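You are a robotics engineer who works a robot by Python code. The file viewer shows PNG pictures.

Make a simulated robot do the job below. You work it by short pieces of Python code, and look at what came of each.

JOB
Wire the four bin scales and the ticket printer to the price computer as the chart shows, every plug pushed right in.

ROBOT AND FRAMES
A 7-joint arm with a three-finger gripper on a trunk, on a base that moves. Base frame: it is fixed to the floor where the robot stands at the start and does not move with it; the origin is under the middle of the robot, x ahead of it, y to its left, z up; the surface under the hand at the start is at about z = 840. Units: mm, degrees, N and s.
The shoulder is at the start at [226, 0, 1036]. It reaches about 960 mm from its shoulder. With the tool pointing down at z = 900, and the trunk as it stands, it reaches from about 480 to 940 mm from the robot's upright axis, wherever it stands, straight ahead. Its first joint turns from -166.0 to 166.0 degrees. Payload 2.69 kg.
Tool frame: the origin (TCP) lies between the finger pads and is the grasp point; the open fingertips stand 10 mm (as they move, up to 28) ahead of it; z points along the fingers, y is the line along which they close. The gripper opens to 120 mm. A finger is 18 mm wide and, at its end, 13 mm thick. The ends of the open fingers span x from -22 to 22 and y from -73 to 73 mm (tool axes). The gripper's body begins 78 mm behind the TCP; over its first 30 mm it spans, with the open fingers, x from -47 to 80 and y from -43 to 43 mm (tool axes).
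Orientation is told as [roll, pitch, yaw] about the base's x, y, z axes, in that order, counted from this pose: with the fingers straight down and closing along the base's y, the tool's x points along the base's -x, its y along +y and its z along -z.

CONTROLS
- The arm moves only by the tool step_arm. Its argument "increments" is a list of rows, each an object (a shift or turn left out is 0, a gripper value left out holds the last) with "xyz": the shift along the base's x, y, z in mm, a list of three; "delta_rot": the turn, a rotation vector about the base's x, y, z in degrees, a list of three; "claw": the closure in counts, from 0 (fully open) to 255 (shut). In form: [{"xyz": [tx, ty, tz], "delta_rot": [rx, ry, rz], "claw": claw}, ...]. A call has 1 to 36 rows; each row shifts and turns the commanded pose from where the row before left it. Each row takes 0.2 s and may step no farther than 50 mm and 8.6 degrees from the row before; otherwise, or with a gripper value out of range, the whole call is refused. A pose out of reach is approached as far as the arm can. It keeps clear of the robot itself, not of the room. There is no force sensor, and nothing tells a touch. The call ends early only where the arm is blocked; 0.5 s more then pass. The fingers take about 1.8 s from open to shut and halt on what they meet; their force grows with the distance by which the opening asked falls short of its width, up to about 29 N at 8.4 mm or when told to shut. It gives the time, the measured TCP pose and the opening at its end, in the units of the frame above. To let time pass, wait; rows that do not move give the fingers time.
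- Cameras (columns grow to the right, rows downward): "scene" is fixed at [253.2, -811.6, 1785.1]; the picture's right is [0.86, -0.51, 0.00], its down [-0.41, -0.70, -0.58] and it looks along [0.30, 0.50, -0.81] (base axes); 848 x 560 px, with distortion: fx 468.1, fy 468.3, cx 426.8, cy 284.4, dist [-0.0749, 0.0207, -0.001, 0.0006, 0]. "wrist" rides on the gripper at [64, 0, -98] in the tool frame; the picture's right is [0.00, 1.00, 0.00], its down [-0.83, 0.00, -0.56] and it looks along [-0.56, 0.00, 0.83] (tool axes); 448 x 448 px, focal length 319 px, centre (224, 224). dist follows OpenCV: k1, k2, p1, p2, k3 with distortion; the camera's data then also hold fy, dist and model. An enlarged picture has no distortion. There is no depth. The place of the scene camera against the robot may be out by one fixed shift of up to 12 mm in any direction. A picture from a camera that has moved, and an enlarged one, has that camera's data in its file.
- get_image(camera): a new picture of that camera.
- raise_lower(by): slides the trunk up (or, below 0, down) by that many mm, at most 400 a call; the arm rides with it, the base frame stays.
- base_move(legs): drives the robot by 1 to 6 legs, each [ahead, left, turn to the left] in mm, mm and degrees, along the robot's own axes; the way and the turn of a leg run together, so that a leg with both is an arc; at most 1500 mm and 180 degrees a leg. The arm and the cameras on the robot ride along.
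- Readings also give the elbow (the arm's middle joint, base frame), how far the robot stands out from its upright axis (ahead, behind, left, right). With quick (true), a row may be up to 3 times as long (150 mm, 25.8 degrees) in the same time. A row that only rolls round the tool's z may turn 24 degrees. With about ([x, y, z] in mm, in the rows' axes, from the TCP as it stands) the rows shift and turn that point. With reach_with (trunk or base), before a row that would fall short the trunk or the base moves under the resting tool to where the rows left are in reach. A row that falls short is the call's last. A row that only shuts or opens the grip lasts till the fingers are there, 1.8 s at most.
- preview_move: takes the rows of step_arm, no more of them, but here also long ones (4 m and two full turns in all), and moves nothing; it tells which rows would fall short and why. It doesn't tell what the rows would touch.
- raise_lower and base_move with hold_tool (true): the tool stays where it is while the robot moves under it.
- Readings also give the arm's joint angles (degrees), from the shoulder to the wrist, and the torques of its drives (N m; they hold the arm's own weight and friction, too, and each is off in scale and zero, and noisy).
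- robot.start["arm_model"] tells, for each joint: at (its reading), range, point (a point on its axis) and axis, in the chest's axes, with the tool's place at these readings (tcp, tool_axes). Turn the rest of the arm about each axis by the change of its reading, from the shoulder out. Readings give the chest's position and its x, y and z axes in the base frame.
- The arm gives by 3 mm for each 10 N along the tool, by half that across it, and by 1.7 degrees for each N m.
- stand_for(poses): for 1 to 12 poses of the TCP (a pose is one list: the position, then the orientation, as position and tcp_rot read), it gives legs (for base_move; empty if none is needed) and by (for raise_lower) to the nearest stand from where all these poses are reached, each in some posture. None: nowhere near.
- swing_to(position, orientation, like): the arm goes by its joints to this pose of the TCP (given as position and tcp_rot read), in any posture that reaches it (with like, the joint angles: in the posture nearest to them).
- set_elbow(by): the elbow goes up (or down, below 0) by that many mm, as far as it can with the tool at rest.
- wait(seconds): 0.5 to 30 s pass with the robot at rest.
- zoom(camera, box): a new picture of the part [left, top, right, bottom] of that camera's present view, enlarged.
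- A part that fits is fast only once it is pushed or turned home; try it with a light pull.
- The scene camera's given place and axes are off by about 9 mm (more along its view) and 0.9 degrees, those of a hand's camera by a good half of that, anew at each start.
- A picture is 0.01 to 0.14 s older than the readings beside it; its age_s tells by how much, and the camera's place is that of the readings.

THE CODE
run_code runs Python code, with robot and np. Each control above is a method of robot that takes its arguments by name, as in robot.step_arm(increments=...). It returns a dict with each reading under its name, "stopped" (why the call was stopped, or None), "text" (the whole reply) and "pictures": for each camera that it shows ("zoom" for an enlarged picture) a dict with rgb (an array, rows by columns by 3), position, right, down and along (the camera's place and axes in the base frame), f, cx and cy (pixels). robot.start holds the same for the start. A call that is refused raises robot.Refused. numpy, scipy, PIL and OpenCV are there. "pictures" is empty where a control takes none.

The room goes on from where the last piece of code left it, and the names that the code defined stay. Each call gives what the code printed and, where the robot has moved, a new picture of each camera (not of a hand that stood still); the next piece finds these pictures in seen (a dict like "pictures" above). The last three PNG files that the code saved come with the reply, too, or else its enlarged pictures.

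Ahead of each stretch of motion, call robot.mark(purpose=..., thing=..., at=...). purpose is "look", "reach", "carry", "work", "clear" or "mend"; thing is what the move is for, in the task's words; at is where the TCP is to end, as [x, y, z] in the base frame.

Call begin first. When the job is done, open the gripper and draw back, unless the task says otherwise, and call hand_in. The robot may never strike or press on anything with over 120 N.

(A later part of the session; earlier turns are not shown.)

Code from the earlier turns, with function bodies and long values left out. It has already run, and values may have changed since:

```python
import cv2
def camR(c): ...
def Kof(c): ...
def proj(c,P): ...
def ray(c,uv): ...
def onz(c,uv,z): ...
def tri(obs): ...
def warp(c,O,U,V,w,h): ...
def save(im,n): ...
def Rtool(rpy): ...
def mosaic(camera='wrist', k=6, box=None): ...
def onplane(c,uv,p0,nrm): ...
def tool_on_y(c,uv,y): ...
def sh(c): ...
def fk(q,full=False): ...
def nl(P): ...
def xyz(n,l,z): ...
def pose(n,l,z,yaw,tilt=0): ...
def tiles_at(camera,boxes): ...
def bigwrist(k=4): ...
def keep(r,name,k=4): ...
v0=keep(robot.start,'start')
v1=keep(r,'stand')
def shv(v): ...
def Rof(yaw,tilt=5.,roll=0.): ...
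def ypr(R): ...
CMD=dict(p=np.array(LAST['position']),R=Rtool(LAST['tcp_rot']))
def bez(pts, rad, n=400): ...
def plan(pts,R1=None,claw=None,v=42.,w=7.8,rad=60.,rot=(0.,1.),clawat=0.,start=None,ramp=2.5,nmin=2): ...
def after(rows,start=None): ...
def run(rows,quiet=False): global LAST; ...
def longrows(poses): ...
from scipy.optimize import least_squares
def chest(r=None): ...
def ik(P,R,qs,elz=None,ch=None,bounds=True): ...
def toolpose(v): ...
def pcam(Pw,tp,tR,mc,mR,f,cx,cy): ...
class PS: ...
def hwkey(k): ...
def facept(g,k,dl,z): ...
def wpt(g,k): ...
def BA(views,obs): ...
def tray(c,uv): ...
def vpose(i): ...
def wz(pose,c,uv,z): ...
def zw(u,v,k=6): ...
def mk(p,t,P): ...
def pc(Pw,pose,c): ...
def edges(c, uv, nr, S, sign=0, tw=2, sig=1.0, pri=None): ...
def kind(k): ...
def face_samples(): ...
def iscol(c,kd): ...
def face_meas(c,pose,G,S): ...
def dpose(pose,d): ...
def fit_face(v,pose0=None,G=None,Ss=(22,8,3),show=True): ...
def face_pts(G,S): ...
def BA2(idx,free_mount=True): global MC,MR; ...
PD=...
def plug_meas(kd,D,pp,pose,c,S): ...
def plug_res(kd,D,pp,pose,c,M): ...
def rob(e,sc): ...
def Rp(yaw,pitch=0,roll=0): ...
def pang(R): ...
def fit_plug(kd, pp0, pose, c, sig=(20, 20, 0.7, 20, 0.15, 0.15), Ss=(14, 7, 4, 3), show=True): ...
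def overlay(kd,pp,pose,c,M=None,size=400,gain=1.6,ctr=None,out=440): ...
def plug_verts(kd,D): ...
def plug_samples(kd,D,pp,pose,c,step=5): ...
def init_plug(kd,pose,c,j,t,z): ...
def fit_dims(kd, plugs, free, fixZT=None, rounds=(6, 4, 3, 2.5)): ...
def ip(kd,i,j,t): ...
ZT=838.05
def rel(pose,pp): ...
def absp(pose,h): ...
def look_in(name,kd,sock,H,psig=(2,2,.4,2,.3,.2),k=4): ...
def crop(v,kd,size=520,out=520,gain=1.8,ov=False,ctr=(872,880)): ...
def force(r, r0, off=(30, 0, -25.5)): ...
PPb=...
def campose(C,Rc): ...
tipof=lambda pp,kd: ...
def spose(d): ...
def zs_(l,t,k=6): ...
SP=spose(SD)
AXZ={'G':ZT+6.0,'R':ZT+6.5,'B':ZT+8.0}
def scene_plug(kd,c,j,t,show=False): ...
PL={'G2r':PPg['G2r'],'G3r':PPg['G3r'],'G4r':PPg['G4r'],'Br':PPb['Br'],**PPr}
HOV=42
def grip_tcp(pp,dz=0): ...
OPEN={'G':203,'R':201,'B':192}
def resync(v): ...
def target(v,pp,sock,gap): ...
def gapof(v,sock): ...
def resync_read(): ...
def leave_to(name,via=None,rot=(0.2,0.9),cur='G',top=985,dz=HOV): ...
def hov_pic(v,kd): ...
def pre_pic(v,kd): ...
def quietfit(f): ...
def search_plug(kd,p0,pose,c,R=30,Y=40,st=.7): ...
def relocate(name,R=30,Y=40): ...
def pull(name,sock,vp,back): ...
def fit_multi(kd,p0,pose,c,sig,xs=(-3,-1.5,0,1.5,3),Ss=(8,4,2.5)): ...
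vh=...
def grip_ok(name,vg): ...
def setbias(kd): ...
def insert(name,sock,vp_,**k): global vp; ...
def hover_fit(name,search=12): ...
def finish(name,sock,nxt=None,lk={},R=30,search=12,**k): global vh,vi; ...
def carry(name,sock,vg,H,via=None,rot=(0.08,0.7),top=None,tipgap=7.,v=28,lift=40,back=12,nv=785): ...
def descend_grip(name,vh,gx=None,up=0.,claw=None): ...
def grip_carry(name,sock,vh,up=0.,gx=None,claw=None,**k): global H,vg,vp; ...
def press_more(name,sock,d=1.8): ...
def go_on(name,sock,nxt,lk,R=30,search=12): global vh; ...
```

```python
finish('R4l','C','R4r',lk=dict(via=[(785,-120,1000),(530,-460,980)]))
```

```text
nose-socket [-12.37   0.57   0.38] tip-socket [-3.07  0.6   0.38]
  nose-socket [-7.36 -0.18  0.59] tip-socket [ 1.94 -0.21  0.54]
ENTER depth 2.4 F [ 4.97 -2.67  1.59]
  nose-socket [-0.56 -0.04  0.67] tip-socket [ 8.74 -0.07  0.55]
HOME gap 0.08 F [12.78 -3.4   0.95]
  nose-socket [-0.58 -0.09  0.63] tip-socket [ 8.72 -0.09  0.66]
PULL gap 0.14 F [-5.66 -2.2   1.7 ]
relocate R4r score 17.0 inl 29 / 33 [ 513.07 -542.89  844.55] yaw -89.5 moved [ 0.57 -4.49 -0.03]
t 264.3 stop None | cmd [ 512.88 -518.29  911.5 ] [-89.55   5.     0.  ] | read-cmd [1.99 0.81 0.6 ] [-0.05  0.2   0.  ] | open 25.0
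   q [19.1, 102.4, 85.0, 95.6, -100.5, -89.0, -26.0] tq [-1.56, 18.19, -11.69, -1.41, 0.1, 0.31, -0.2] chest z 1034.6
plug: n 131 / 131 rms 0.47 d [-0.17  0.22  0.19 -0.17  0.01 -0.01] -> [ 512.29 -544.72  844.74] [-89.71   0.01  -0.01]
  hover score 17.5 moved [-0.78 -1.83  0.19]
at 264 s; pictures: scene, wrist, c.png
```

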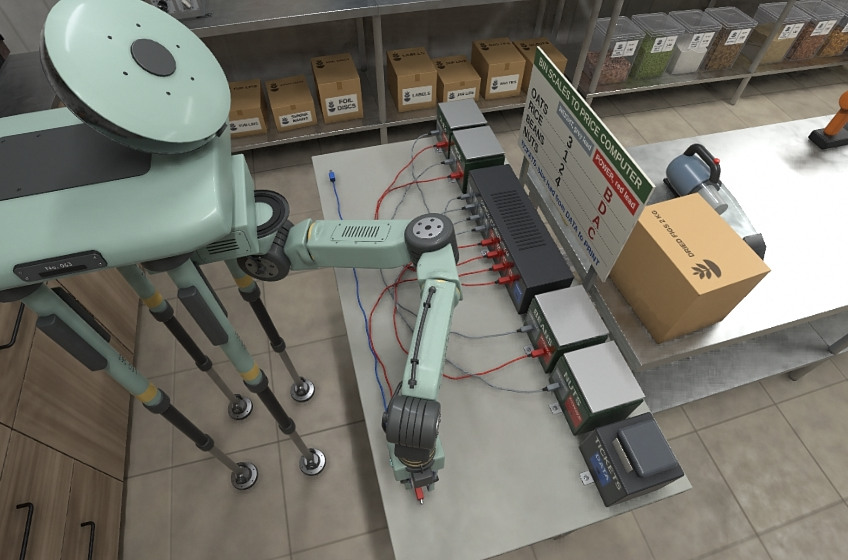

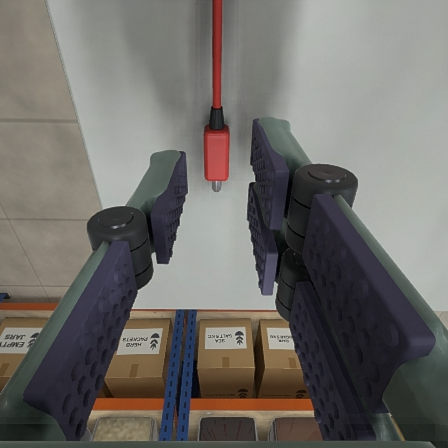

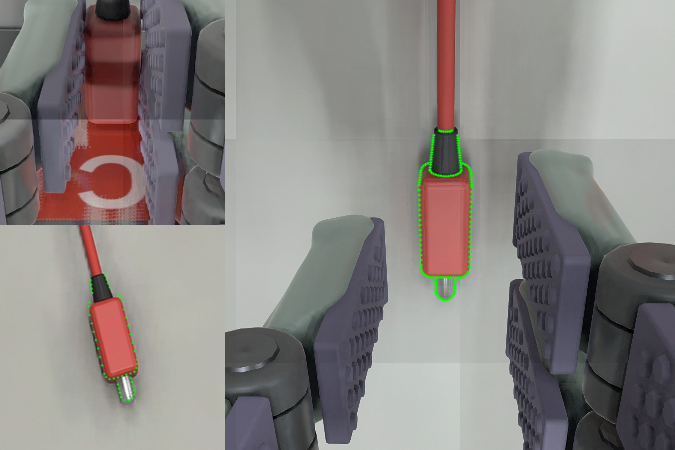

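```python
quietfit(grip_carry)('R4r','NP',vh,top=945,v=24)
```

```text
plug fit n 53 / 61
  before closing: ahead 25.02 side 1.19 below 25.18
t 267.0 stop None | cmd [ 512.17 -520.12  869.84] [-89.71   5.     0.  ] | read-cmd [-1.11  0.6   1.16] [-0.29 -0.2  -0.2 ] | open 13.4
  plug fit n 154 / 158
  nose ahead 24.98, side -0.33, below 24.30 (by reading 25.42)
t 271.7 stop None | cmd [ 809.2  -474.94  908.99] [ 0.54  4.82 -0.19] | read-cmd [-0.06 -1.74 -0.49] [-0.04  0.48 -0.01] | open 13.4
  nose-socket [-16.2   -0.35   0.09] tip-socket [-6.9  -0.39  0.13]
at 272 s; pictures: scene, wrist, c.png
```

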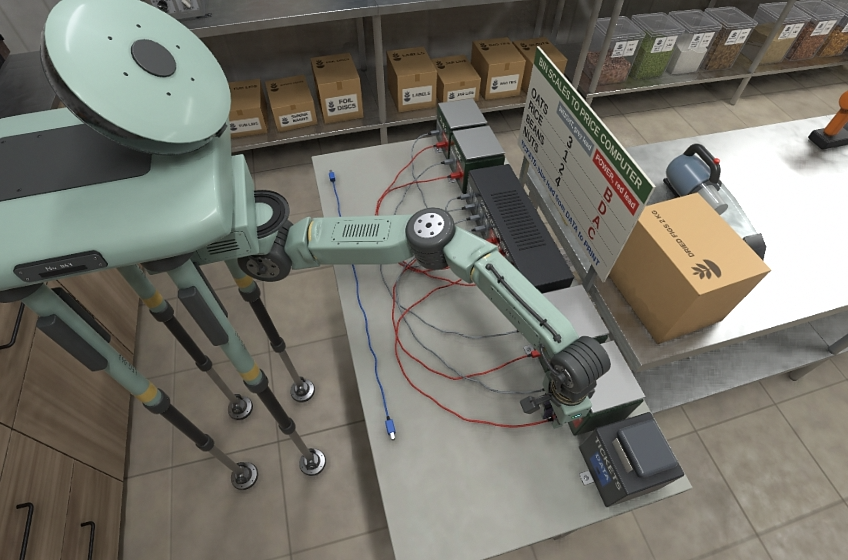

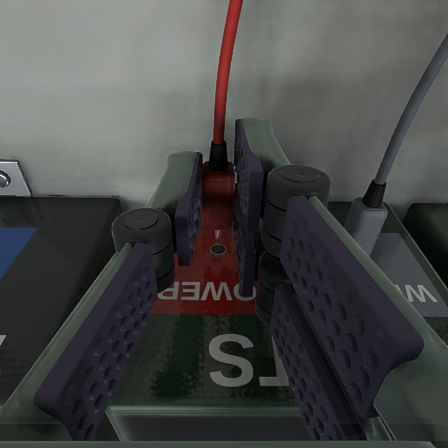

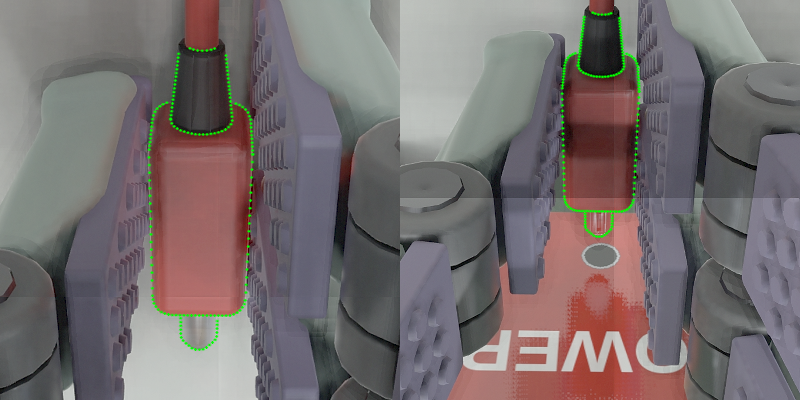

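```python
finish('R4r','NP','Bl',lk=dict(via=[(780,-425,1005),(505,345,995)]),press=5.5)
```

```text
nose-socket [-6.73  0.13  0.4 ] tip-socket [2.57 0.14 0.3 ]
ENTER depth 2.8 F [ 5.52 -1.41  0.07]
  nose-socket [-0.21  0.19  0.44] tip-socket [9.09 0.28 0.33]
HOME gap -0.11 F [15.56 -3.94 -1.5 ]
  nose-socket [-0.17  0.18  0.35] tip-socket [9.13 0.27 0.36]
PULL gap -0.08 F [-3.85  2.02  0.7 ]
relocate Bl score 16.6 inl 34 / 38 [489.24 415.98 846.05] yaw 89.0 moved [0.87 0.13 0.  ]
would fall short: row 26, 27 (row 26: the arm would meet the robot's body; short by 7.0 mm and 0.0 degrees; another posture of the arm reaches the last pose; with reach_with the robot looks for a place from which the rows are in reach)
at 276 s; pictures: scene, wrist, c.png
```

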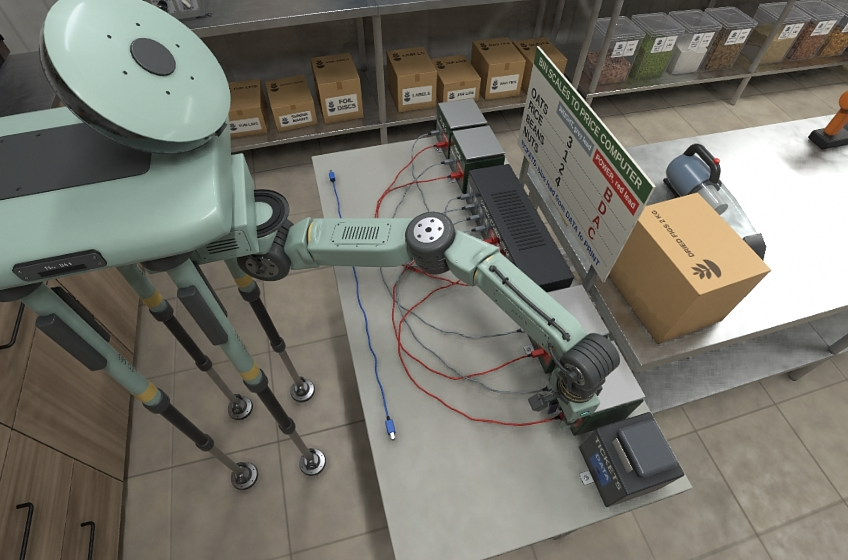

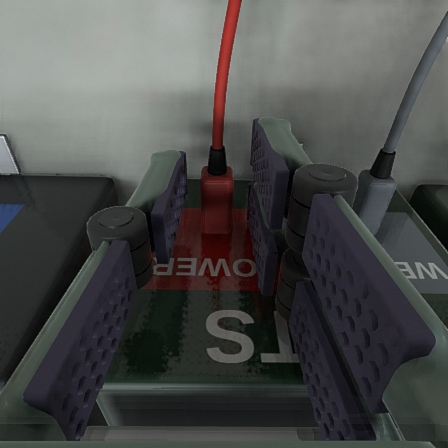

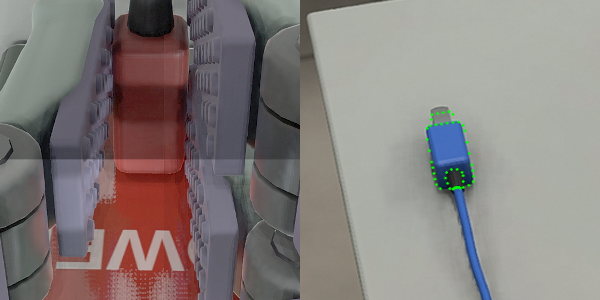

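```python
p=nl(CMD['p']);mk('clear','seated plug',xyz(770,-420,1005))
run(plan([xyz(p[0]-8,p[1],p[2]+50),xyz(770,-420,1005)],Rof(8),rot=(.4,1),rad=45))
mk('reach','plug of the blue lead',xyz(*grip_tcp(PL['Bl'])[0]))
r=robot.base_move(legs=[[0,-110,0]],hold_tool=True);LAST=r;print(r['stopped'],r['robot x, y, heading'],nl(r['position']),r['joint angles']);resync_read()
P,yaw=grip_tcp(PL['Bl'],HOV)
rows=plan([xyz(505,345,995),xyz(*P)],Rof(yaw),rot=(0,.9),rad=45,claw=OPEN['B'],clawat=.3)
pv=robot.preview_move(increments=rows)['text'];print(pv);save(np.zeros((8,8,3),np.uint8),'c.png')
if pv.startswith('every'):
    run(rows);vh=hover_fit('Bl',20);save(crop(vh,'B',size=700,out=600,ov=True,ctr=(876,620),gain=1.2),'c.png')
```

```text
t 277.5 stop None | cmd [ 770. -420. 1005.] [8. 5. 0.] | read-cmd [-0.46 -0.69  2.4 ] [-0.2  0.2  0. ] | open 25.0
   q [6.6, 113.2, 89.4, 69.8, -106.6, -97.9, -85.1] tq [-0.49, 20.61, -9.78, -3.41, 0.02, 0.02, -0.15] chest z 1033.6
None [56.0, -140.7, -14.5] [ 769.89 -421.63 1005.6 ] [-13.0, 114.2, 83.7, 88.6, -109.2, -95.9, -85.4]
every row is in reach
t 285.4 stop None | cmd [488.8  391.38 911.5 ] [88.99  5.    0.  ] | read-cmd [-1.67  2.73 -0.1 ] [-0.19  0.   -0.2 ] | open 29.2
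   q [-119.8, 98.6, 81.3, 95.7, -95.1, -95.5, -65.4] tq [-1.8, 18.66, -11.79, -1.15, 0.2, 0.22, -0.1] chest z 1032.3
plug: n 114 / 129 rms 0.71 d [-0.39  0.96  1.21  1.94  0.03 -0.  ] -> [489.27 414.1  847.26] [90.92  0.03 -0.  ]
  hover score 15.1 moved [ 0.03 -1.88  1.21]
at 285 s; pictures: scene, wrist, c.png
```

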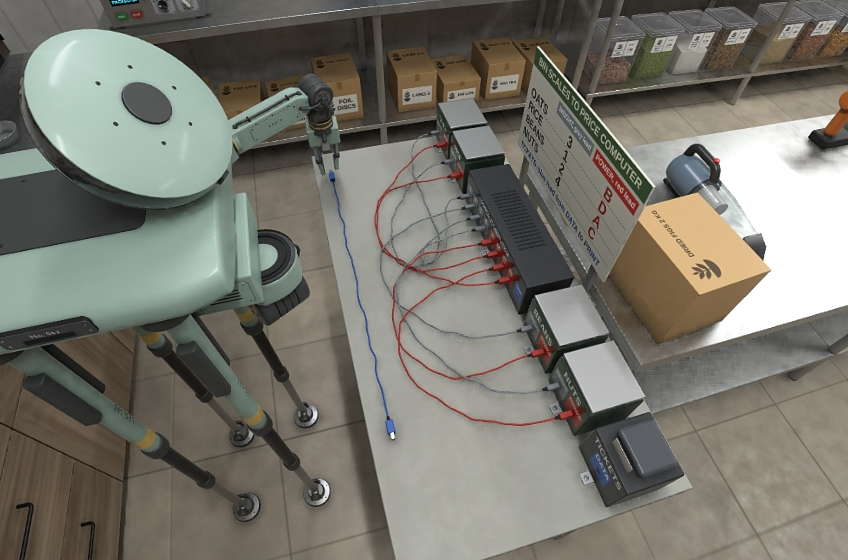

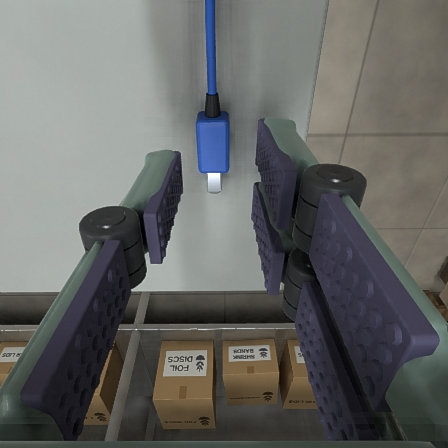

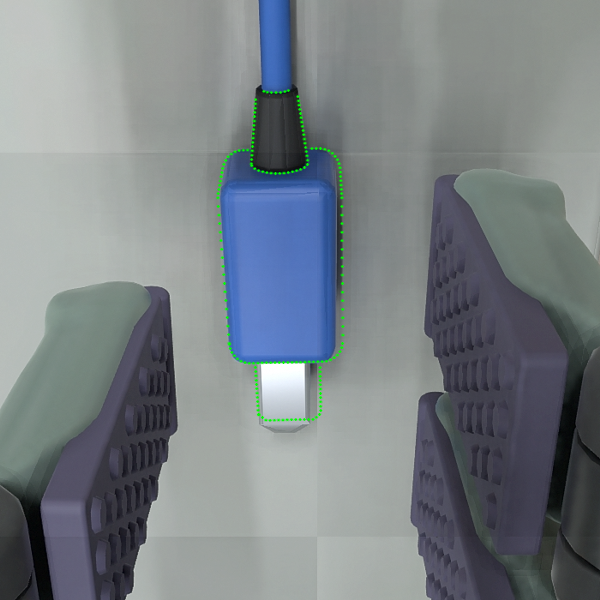

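```python
def cut(c,u,v,s,out=440,g=1.2):
    k=out/s;T=np.array([[k,0,out/2-k*u],[0,k,out/2-k*v]]);return (255*(cv2.warpAffine(c['rgb'],T,(out,out),flags=cv2.INTER_CUBIC)/255.)**(1/g)).astype(np.uint8)
zb1=zw(213,165,6);zsl=zs_(262,130);zsr=zs_(321,383)
a=np.hstack([zb1['rgb'][:440,:440],cut(zsl,425,280,150),cut(zsr,425,280,170)])
b=np.hstack([cut(v1['cam'],520,380,220),cut(v1['cam'],1153,1310,80,g=1.8),cut(v1['cam'],148,1306,80,g=1.8)])
save(np.vstack([a,b]),'c.png')
```

```text
at 285 s; pictures: c.png
```

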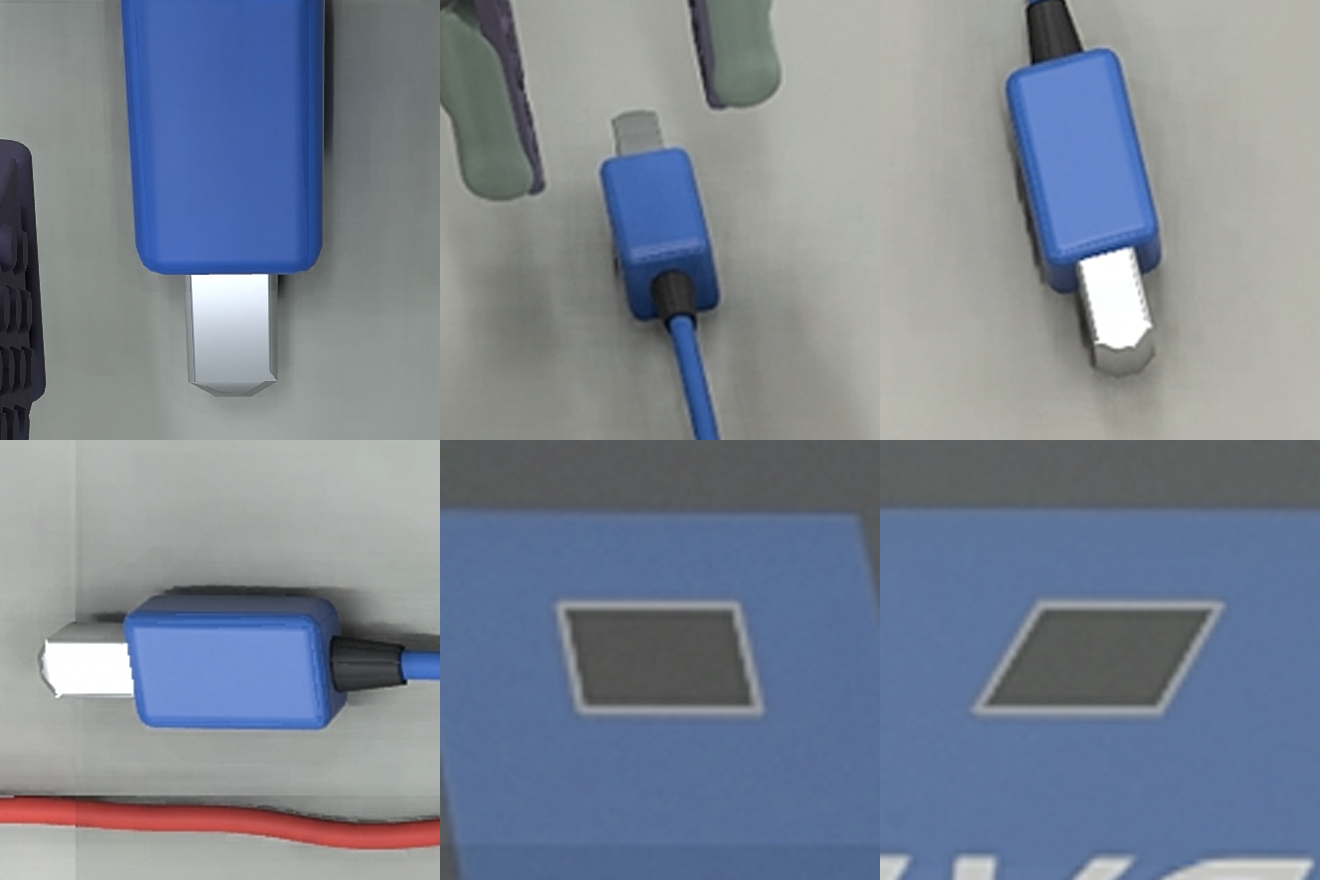

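```python
def pin_verts_B(D):
    a,b,dd=D['pw'],D['ph'],D['dd'];sq=np.array([[1,1],[1,-1],[-1,1],[-1,-1.]])
    return np.r_[np.c_[np.zeros(4),sq*[a,b]],np.c_[np.full(4,D['pl']-D['cl']),sq*[a,b]],np.c_[np.full(4,D['pl']),sq*[a-dd,b-dd]]]
_pv2=plug_verts
def plug_verts(kd,D):
    V,comp=_pv2(kd,D)
    if kd=='B' and 'dd' in D: V=V.copy();V[comp==1]=pin_verts_B(D)
    return V,comp
VB=[(vh['pose'],vh['cam'],vh['pp']),(SP,zsl,PL['Bl']),(v1['pose'],v1['cam'],PPb['Br']),(v0['pose'],v0['cam'],PPb['Br']),(SP,zsr,PPb['Br'])]
def fitB(D0):
    free=['L','W','H','r','pl','pw','ph','cl','dd','rl'];ps=PS()
    for k in free: ps.add(k,D0[k])
    for i,(po,c,pp) in enumerate(VB):
        D=dict(D0);PD['B']=D;p0=(np.r_[pp[0][:2],ZT+D['H']/2],pp[1]);q=fit_multi('B',p0,po,c,sig=(3,3,.05,3,.05,.05),xs=(-1.5,0,1.5),Ss=(10,5,3));ps.add('p%d'%i,[q[0][0],q[0][1],pang(q[1])[0]])
    x0=np.array(ps.x,float);x=x0.copy()
    def un(x):
        G=ps.get(x);D=dict(D0,**{k:G[k] for k in free});return D,[(np.array([G['p%d'%i][0],G['p%d'%i][1],ZT+D['H']/2]),Rp(G['p%d'%i][2])) for i in range(len(VB))]
    for S in (8,5,4,3,2.5):
        D,PP=un(x);Ms=[plug_meas('B',D,PP[i],po,c,S*(1 if i==0 else .6)) for i,(po,c,_) in enumerate(VB)]
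        def f(x):
            D,PP=un(x);return np.concatenate([rob(plug_res('B',D,PP[i],po,c,Ms[i]),max(.6,S/5)) for i,(po,c,_) in enumerate(VB)]+[(x-x0)/2])
        x=least_squares(f,x,max_nfev=12).x
    D,PP=un(x);print({k:round(float(D[k]),2) for k in free},[(int((abs(plug_res('B',D,PP[i],po,c,Ms[i]))<1).sum()),len(Ms[i][0])) for i,(po,c,_) in enumerate(VB)]);return D,PP
base=dict(PD['B'],dd=1.5,cl=2.,r0=3.87,r1=2.75)
import io,contextlib
res=[]
for D0 in (dict(base,W=16,H=16,pw=4,ph=3.7,pl=14),dict(base,W=16,H=20,pw=4,ph=6,pl=13)):
    b=io.StringIO()
    with contextlib.redirect_stdout(b): D,PP=fitB(D0)
    print(b.getvalue().splitlines()[-1]);PD['B']=D
    res.append((D,PP,np.hstack([overlay('B',PP[i],po,c,size=s,out=330,gain=1.1) for (i,s) in ((0,440),(1,130),(2,210),(4,160)) for po,c,_ in [VB[i]]])))
save(np.vstack([r_[2] for r_ in res]),'c.png')
```

```text
{'L': 28.17, 'W': 16.0, 'H': 16.13, 'r': 2.83, 'pl': 12.56, 'pw': 3.23, 'ph': 6.3, 'cl': 1.68, 'dd': 2.5, 'rl': 10.07} [(161, 170), (36, 37), (80, 80), (77, 78), (34, 34)]
{'L': 27.71, 'W': 15.9, 'H': 17.26, 'r': 2.73, 'pl': 13.33, 'pw': 3.33, 'ph': 6.78, 'cl': 2.16, 'dd': 1.64, 'rl': 10.03} [(152, 158), (37, 41), (67, 75), (64, 66), (34, 37)]
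at 285 s; pictures: c.png
```

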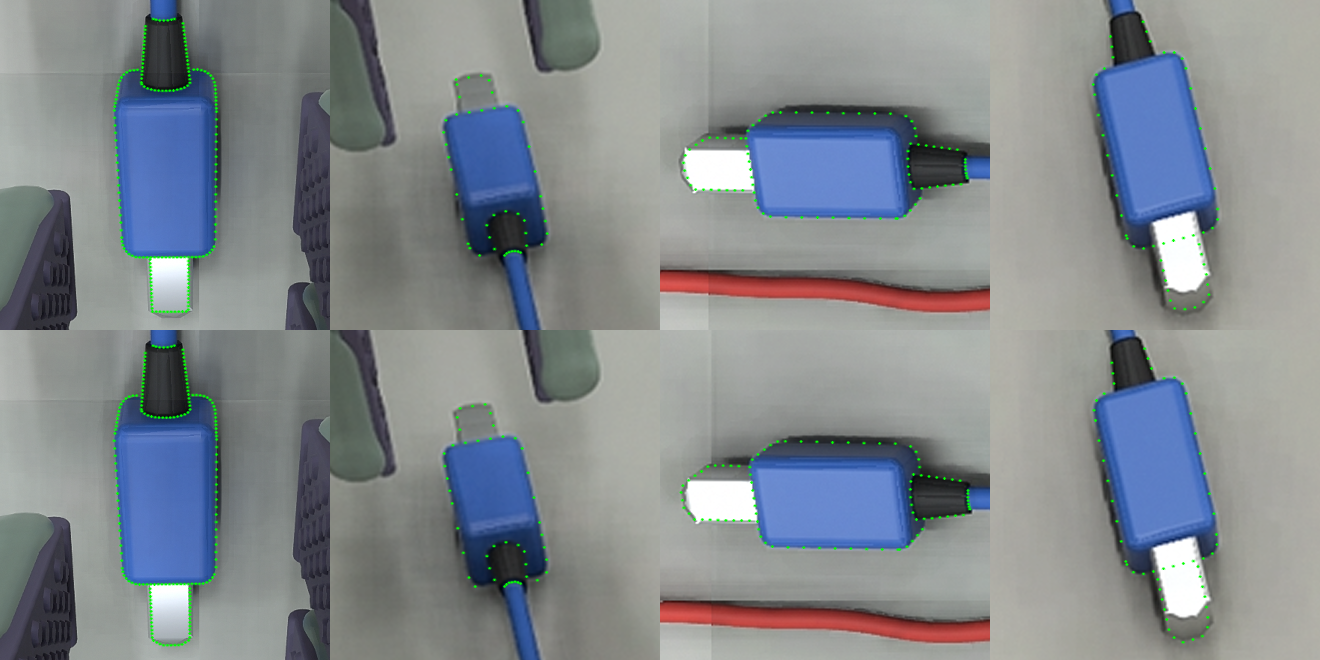

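```python
BS=dict(base,L=27.95,W=15.95,H=16.05,r=2.8,pl=13.2,pw=3.6,ph=6.,cl=2.,dd=2.,rl=10.)
BF=dict(BS,pw=5.8,ph=3.9)
PD['B']=BS
def fitBhere(p0,name,sig=(4,4,.5,4,.1,.1)):
    v=keep(LAST,name);v['pose']=toolpose(v);v['pp']=fit_multi('B',(np.r_[p0[0][:2],AXZ['B']],p0[1]),v['pose'],v['cam'],sig=sig,Ss=(14,6,3));print('  plug',v['pp'][0],pang(v['pp'][1]),'TCP',v['pose'][0]);return v
vh=fitBhere(vh['pp'],'hoverBl2')
def roll_start(v,dz):
    pp=v['pp'];d=pp[1][:,0].copy();d[2]=0;s=np.cross([0,0,1],d);s*=np.sign(s[0])
    P=pp[0]-14*d+s*(4.0-LAST['opening']/2);P[2]=(pp[0][2]+AXZ['B'])/2+8+27.8+dz;return P,s,pang(pp[1])[0]
resync(vh);P,sdir,yaw=roll_start(vh,3.)
mk('reach','plug of the blue lead, to roll it a quarter turn',xyz(*P))
r=run(plan([xyz(P[0],P[1],P[2]+12),xyz(*P)],Rof(yaw,0),v=10,rad=10,rot=(0,.7))+[dict(xyz=[0,0,0])])
vr=fitBhere(vh['pp'],'rollBl');P2,_,_=roll_start(vr,0);print('to contact',P2-vr['pose'][0])
zs1=zs_(262,130)
save(np.hstack([crop(vr,'B',size=600,out=440,ov=True,ctr=(850,700),gain=1.2),cut(zs1,425,260,260)]),'c.png')
```

```text
plug fit n 139 / 152
  plug [489.8  414.21 847.09] [90.09  0.04 -0.01] TCP [486.92 394.69 911.49]
t 287.5 stop None | cmd [479.22 400.19 885.37] [90.09 -0.    0.  ] | read-cmd [ 1.59 -2.46  1.53] [0.21 0.   0.2 ] | open 29.2
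   q [-118.6, 96.1, 82.9, 91.8, -96.3, -97.0, -64.0] tq [-0.67, 19.06, -11.49, -0.93, 0.02, 0.13, -0.15] chest z 1032.3
  plug fit n 161 / 180
  plug [488.74 413.28 847.43] [89.97  0.01  0.03] TCP [480.61 397.58 887.18]
to contact [-2.48  1.71 -4.63]
at 288 s; pictures: scene, wrist, c.png
```

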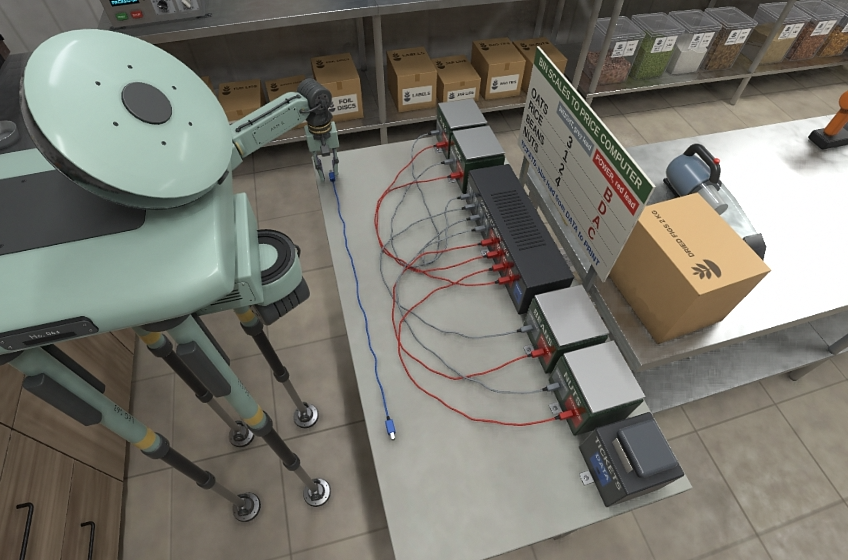

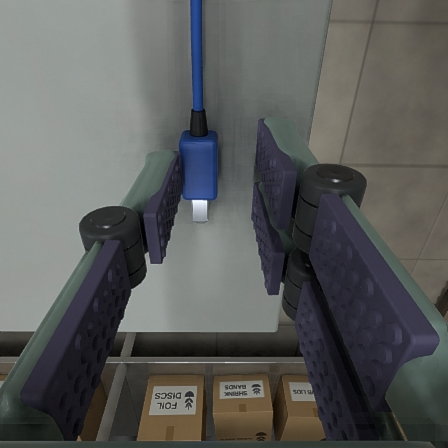

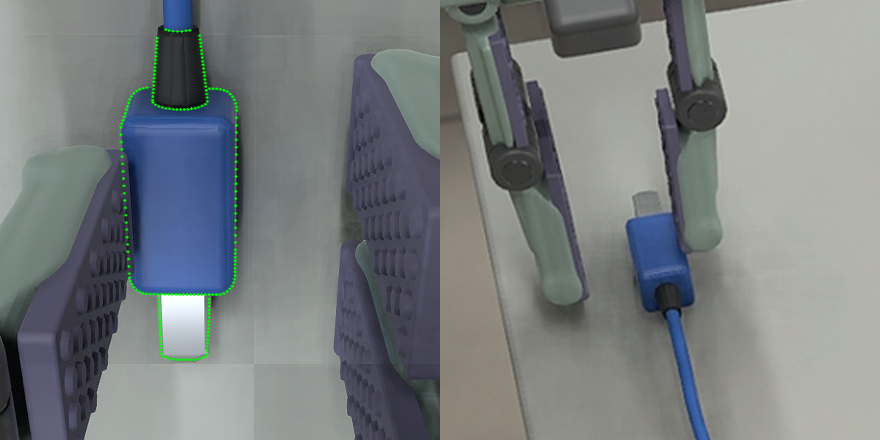

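```python
resync(vr);mk('work','plug of the blue lead, rolled a quarter turn',xyz(*P2))
r=run(plan([xyz(P2[0]-.3,P2[1],P2[2]+2.5),xyz(P2[0]-.3,P2[1],P2[2]-1.3)],v=2.5,rad=1,ramp=1)+[dict(xyz=[0,0,0])])
vr2=fitBhere(vr['pp'],'rollBl2');P3,_,_=roll_start(vr2,0);print('to contact',P3-vr2['pose'][0],'TCP over plug axis',vr2['pose'][0][2]-vr2['pp'][0][2],force(r,vr['r'],off=(14,0,-28)))
zs1=zs_(262,130)
save(np.hstack([crop(vr2,'B',size=600,out=440,ov=True,ctr=(850,700),gain=1.2),cut(zs1,425,260,260)]),'c.png')
```

```text
t 288.8 stop None | cmd [477.83 399.29 881.24] [90.36 -0.04  0.18] | read-cmd [ 0.57 -0.64  3.36] [-0.16  0.14 -0.38] | open 29.4
   q [-119.2, 96.1, 83.6, 91.9, -96.3, -96.0, -63.5] tq [-2.32, 16.83, -8.9, -0.79, 0.33, -0.25, -0.12] chest z 1034.9
  plug fit n 168 / 182
  plug [488.9 413.6 847.3] [90.49  0.01 -0.  ] TCP [478.03 399.35 884.95]
to contact [ 0.29  0.16 -2.47] TCP over plug axis 37.64254069271169 [-1.76  0.37 -5.81]
at 289 s; pictures: scene, wrist, c.png
```

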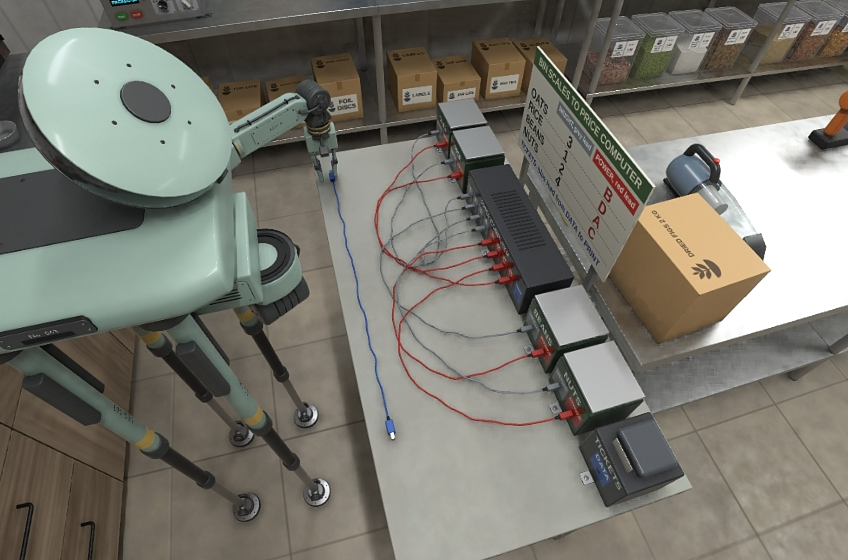

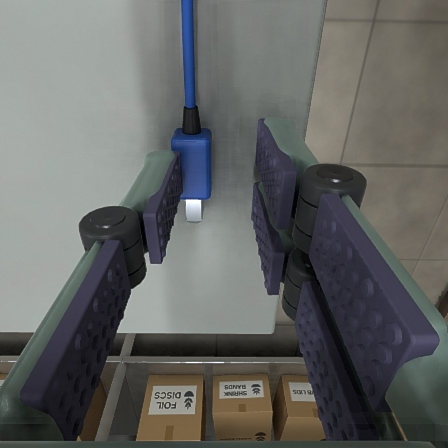

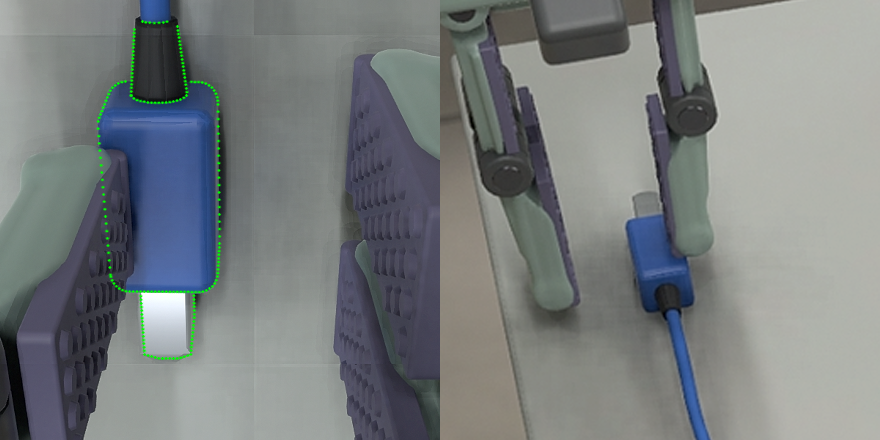

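```python
def roll_arc(sdir):
    p0=CMD['p'];pts=[p0+xyz(*(sdir*a+np.array([0,0,b]))) for a,b in [(4,.5),(8.5,.2),(12.5,-1),(16,-2.5),(21,-3),(26.6,1.5)]]
    return run(plan(pts,v=2.8,rad=2,ramp=1.5)+[dict(xyz=[0,0,0])])
r=roll_arc(sdir)
PD['B']=BF
vr3=fitBhere((vr2['pp'][0]+16*sdir,vr2['pp'][1]),'rolledBl',sig=(5,5,.5,6,.1,.1))
zs1=zs_(266,129)
save(np.hstack([crop(vr3,'B',size=600,out=440,ov=True,ctr=(870,700),gain=1.2),cut(zs1,425,260,260)]),'c.png')
```

```text
t 291.5 stop None | cmd [504.43 399.33 882.74] [90.36 -0.04  0.18] | read-cmd [ 0.76 -0.37 -0.84] [-0.06  0.04 -0.08] | open 28.9
   q [-115.4, 95.9, 83.7, 89.8, -95.9, -96.4, -65.2] tq [-0.42, 19.96, -11.44, -1.14, -0.04, 0.11, -0.13] chest z 1034.8
  plug fit n 24 / 30
  plug [506.46 416.68 845.99] [85.73  0.02  0.  ] TCP [504.48 399.46 882.81]
at 292 s; pictures: scene, wrist, c.png
```

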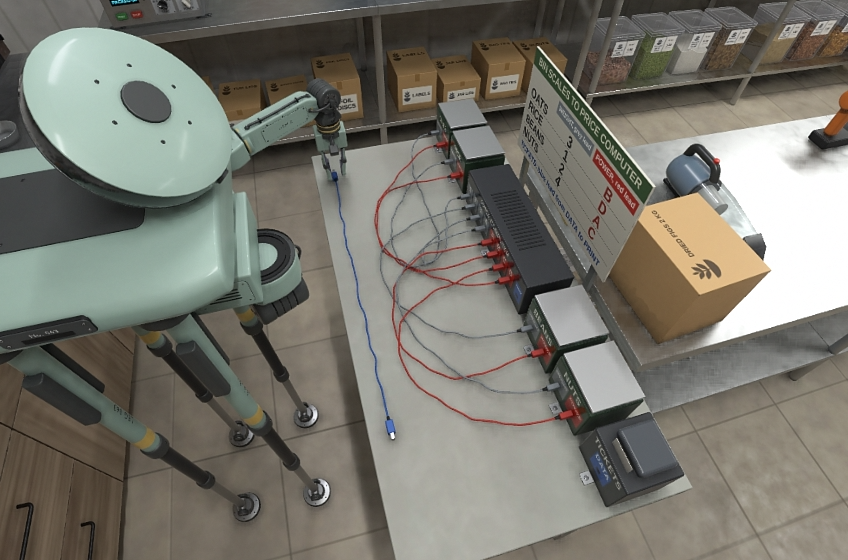

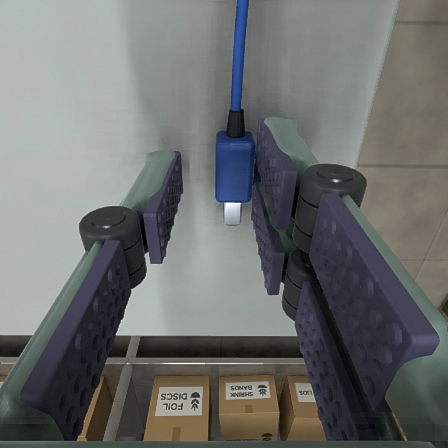

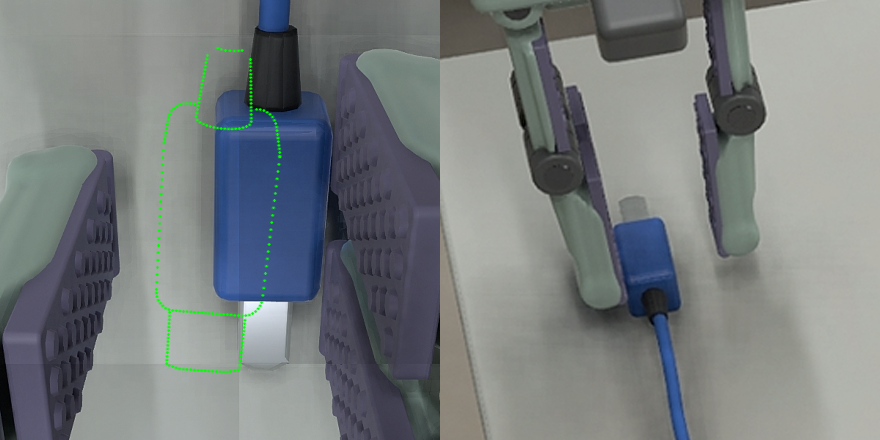

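```python
PD['B']=BS
vr3['pp']=fit_multi('B',(np.array([498.3,413.5,AXZ['B']]),Rp(88)),vr3['pose'],vr3['cam'],sig=(5,5,.5,6,.1,.1),Ss=(14,6,3));print(vr3['pp'][0],pang(vr3['pp'][1]))
VV=[vh,vr,vr2,vr3]
def fitB2(D0):
    free=['L','W','H','r','pl','pw','ph','rl','r0','r1'];ps=PS()
    for k in free: ps.add(k,D0[k])
    for i,v in enumerate(VV): ps.add('p%d'%i,[*v['pp'][0],pang(v['pp'][1])[0]])
    x0=np.array(ps.x,float);x=x0.copy()
    def un(x):
        G=ps.get(x);return dict(D0,**{k:G[k] for k in free}),[(G['p%d'%i][:3],Rp(G['p%d'%i][3])) for i in range(4)]
    for S in (8,5,4,3):
        D,PP=un(x);Ms=[plug_meas('B',D,PP[i],v['pose'],v['cam'],S) for i,v in enumerate(VV)]
        def f(x):
            D,PP=un(x);return np.concatenate([rob(plug_res('B',D,PP[i],v['pose'],v['cam'],Ms[i]),max(.6,S/5)) for i,v in enumerate(VV)]+[(x-x0)/3,[(D['L']-27.9)/.03,(D['rl']-10)/.05,(D['r0']-3.87)/.03]])
        x=least_squares(f,x,max_nfev=12).x
    D,PP=un(x);print({k:round(float(D[k]),2) for k in free},[round(float(p[0][2]),2) for p in PP],[round(float(v['pose'][0][2]-p[0][2]),2) for p,v in zip(PP,VV)],[(int((abs(plug_res('B',D,PP[i],v['pose'],v['cam'],Ms[i]))<1).sum()),len(Ms[i][0])) for i,v in enumerate(VV)]);return D,PP
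Da,Pa=fitB2(BS);Db_,Pb_=fitB2(dict(BS,H=18))
save(np.hstack([zw(196,160,5)['rgb'],zw(236,170,5)['rgb']]),'c.png')
```

```text
plug fit n 162 / 184
[497.68 414.04 846.81] [89.87 -0.03 -0.02]
{'L': 27.91, 'W': 15.83, 'H': 15.39, 'r': 2.66, 'pl': 12.59, 'pw': 3.13, 'ph': 6.26, 'rl': 9.9, 'r0': 3.91, 'r1': 2.76} [848.19, 848.37, 848.75, 847.68] [63.31, 38.8, 36.2, 35.13] [(162, 166), (168, 198), (157, 180), (179, 198)]
{'L': 27.91, 'W': 15.83, 'H': 15.39, 'r': 2.66, 'pl': 12.62, 'pw': 3.14, 'ph': 6.26, 'rl': 9.9, 'r0': 3.91, 'r1': 2.76} [848.19, 848.37, 848.74, 847.7] [63.3, 38.8, 36.2, 35.12] [(162, 167), (168, 199), (158, 179), (178, 197)]
at 292 s; pictures: c.png
```

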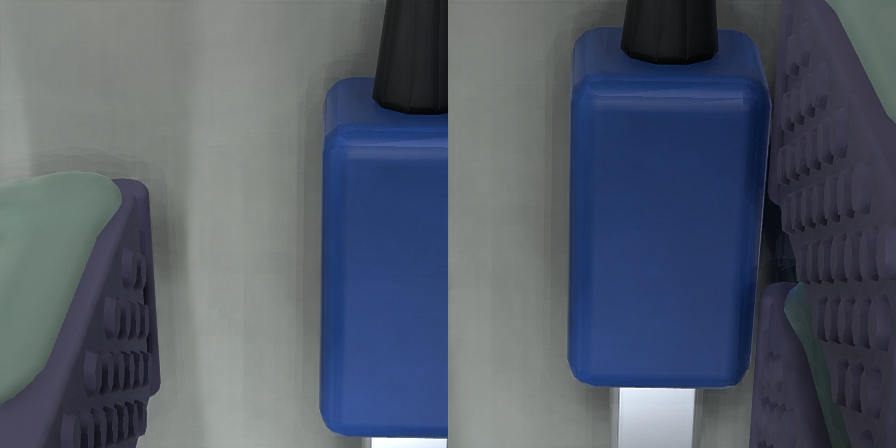

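```python
BS.update({k:Da[k] for k in('L','W','H','r','pl','pw','ph','rl','r0','r1')});BS['H']=15.7;PD['B']=BS
def fitBroll(p0,name,roll0=0.,rs=(0,),sig=(2,6,3,4,.2,10)):
    v=dict(name=name,p=np.array(LAST['position']),R=Rtool(LAST['tcp_rot']),cam=zw(215,172,3),r=LAST);v['pose']=toolpose(v);v['pp']=p0;return v
def twin(v,l=266,t=129):
    z=zs_(l,t);return np.vstack([cv2.resize(v['cam']['rgb'],(330,330)),cut(z,425,275,190,out=330)])
vr3['pp']=Pa[3];resync(vr3);pp=Pa[3];d=pp[1][:,0];Pc=pp[0]-14*d+sdir*(4.3-14.5);Pc[2]=pp[0][2]+36.2;p=nl(CMD['p'])
mk('mend','plug of the blue lead, rolled a quarter turn',xyz(*Pc))
r0_=LAST
r=run(plan([xyz(p[0]+1,p[1],Pc[2]+5),xyz(Pc[0],Pc[1],Pc[2]+5),xyz(Pc[0],Pc[1],Pc[2]-1.6)],v=6,rad=3,ramp=2)+[dict(xyz=[0,0,0])])
vs=keep(r,'rollB3');vs['pose']=toolpose(vs);vs['pp']=fit_multi('B',pp,vs['pose'],vs['cam'],sig=(4,4,1.5,4,.1,.1),Ss=(14,6,3));e=vs['pose'][0]-vs['pp'][0]
print('pad edge from axis %.2f'%(e@sdir+LAST['opening']/2),'TCP over axis %.2f'%e[2],force(r,r0_,off=(14,0,-28)))
save(twin(fitBroll(None,'a')),'c.png')
```

```text
t 293.2 stop None | cmd [487.53 399.69 882.28] [90.35 -0.06  0.1 ] | read-cmd [-0.56  0.59  0.92] [-0.05  0.06 -0.1 ] | open 28.9
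   q [-117.9, 96.5, 83.9, 91.2, -96.7, -95.9, -64.1] tq [-1.2, 17.25, -9.95, -0.65, 0.1, 0.04, -0.17] chest z 1032.1
  plug fit n 166 / 177
pad edge from axis 3.82 TCP over axis 36.71 [-0.31  0.25 -4.57]
at 293 s; pictures: scene, wrist, c.png
```

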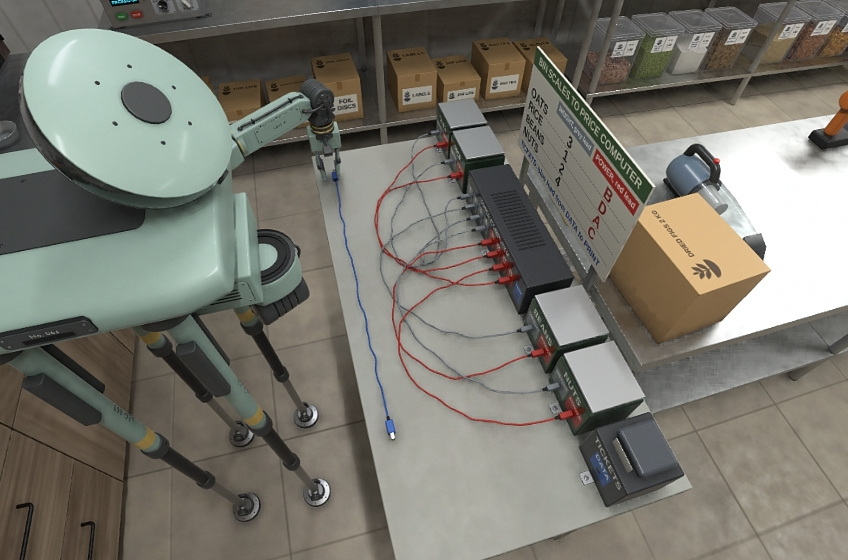

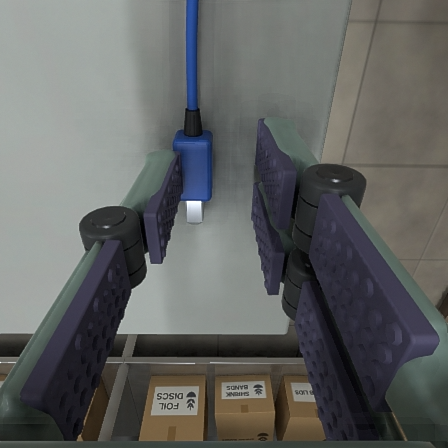

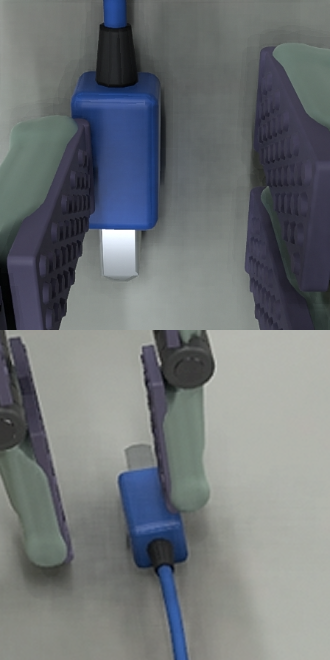

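```python
ims=[]
for a,b in [(4,.3),(4,-.3)]:
    r=run(plan([CMD['p']+xyz(*(sdir*a+np.array([0,0,b])))],v=2.5,ramp=1),True);print(nl(r['position']),force(r,r0_,off=(14,0,-28)));ims.append(twin(fitBroll(None,'a')))
save(np.hstack(ims),'c.png')
```

```text
[491.63 399.84 884.4 ] [-0.49  0.85 -2.99]
[495.1  400.03 883.1 ] [-1.5  -0.55 -1.13]
at 295 s; pictures: scene, wrist, c.png
```

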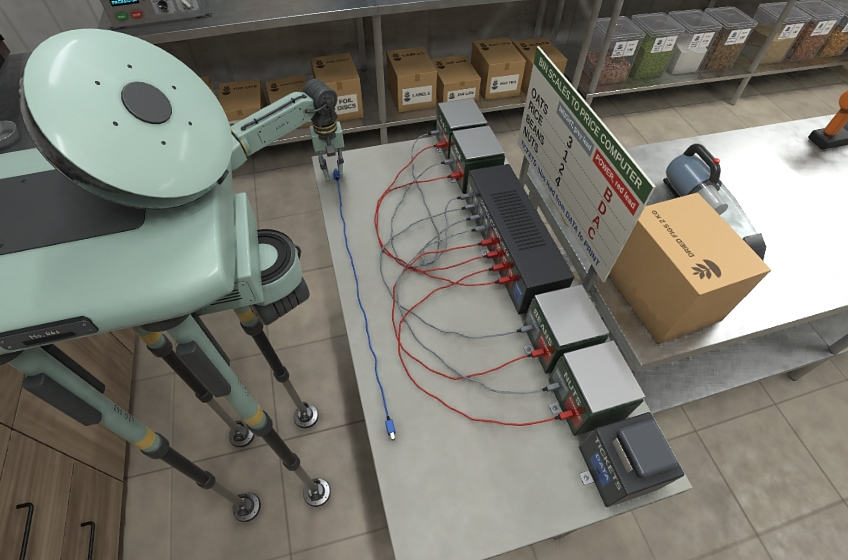

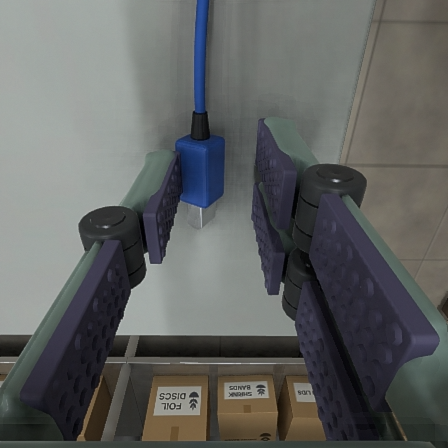

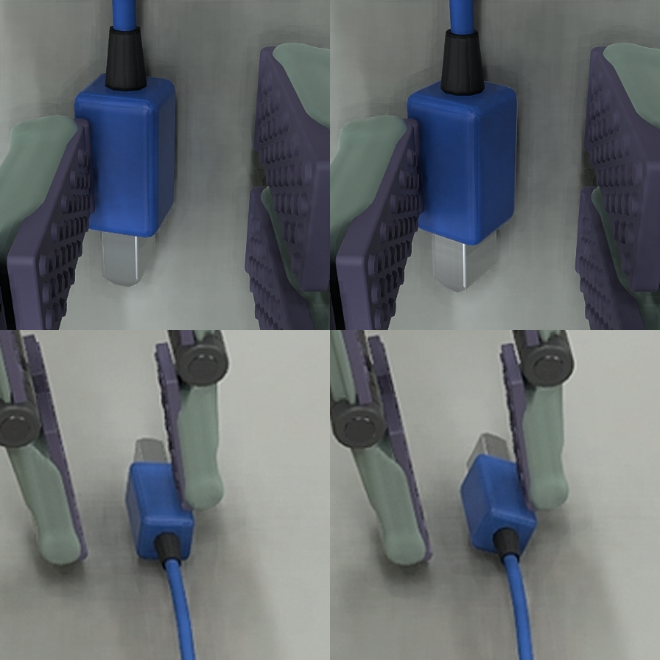

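```python
ims=[]
for a,b in [(3.8,-2.3),(3.0,-3.0)]:
    r=run(plan([CMD['p']+xyz(*(sdir*a+np.array([0,0,b])))],v=2.5,ramp=1),True);print(nl(r['position']),force(r,r0_,off=(14,0,-28)));ims.append(twin(fitBroll(None,'a'),268,129))
save(np.hstack(ims),'c.png')
```

```text
[499.94 398.51 879.7 ] [-0.1  -0.03 -0.63]
[502.44 399.99 876.6 ] [-0.15  0.23 -0.67]
at 297 s; pictures: scene, wrist, c.png
```

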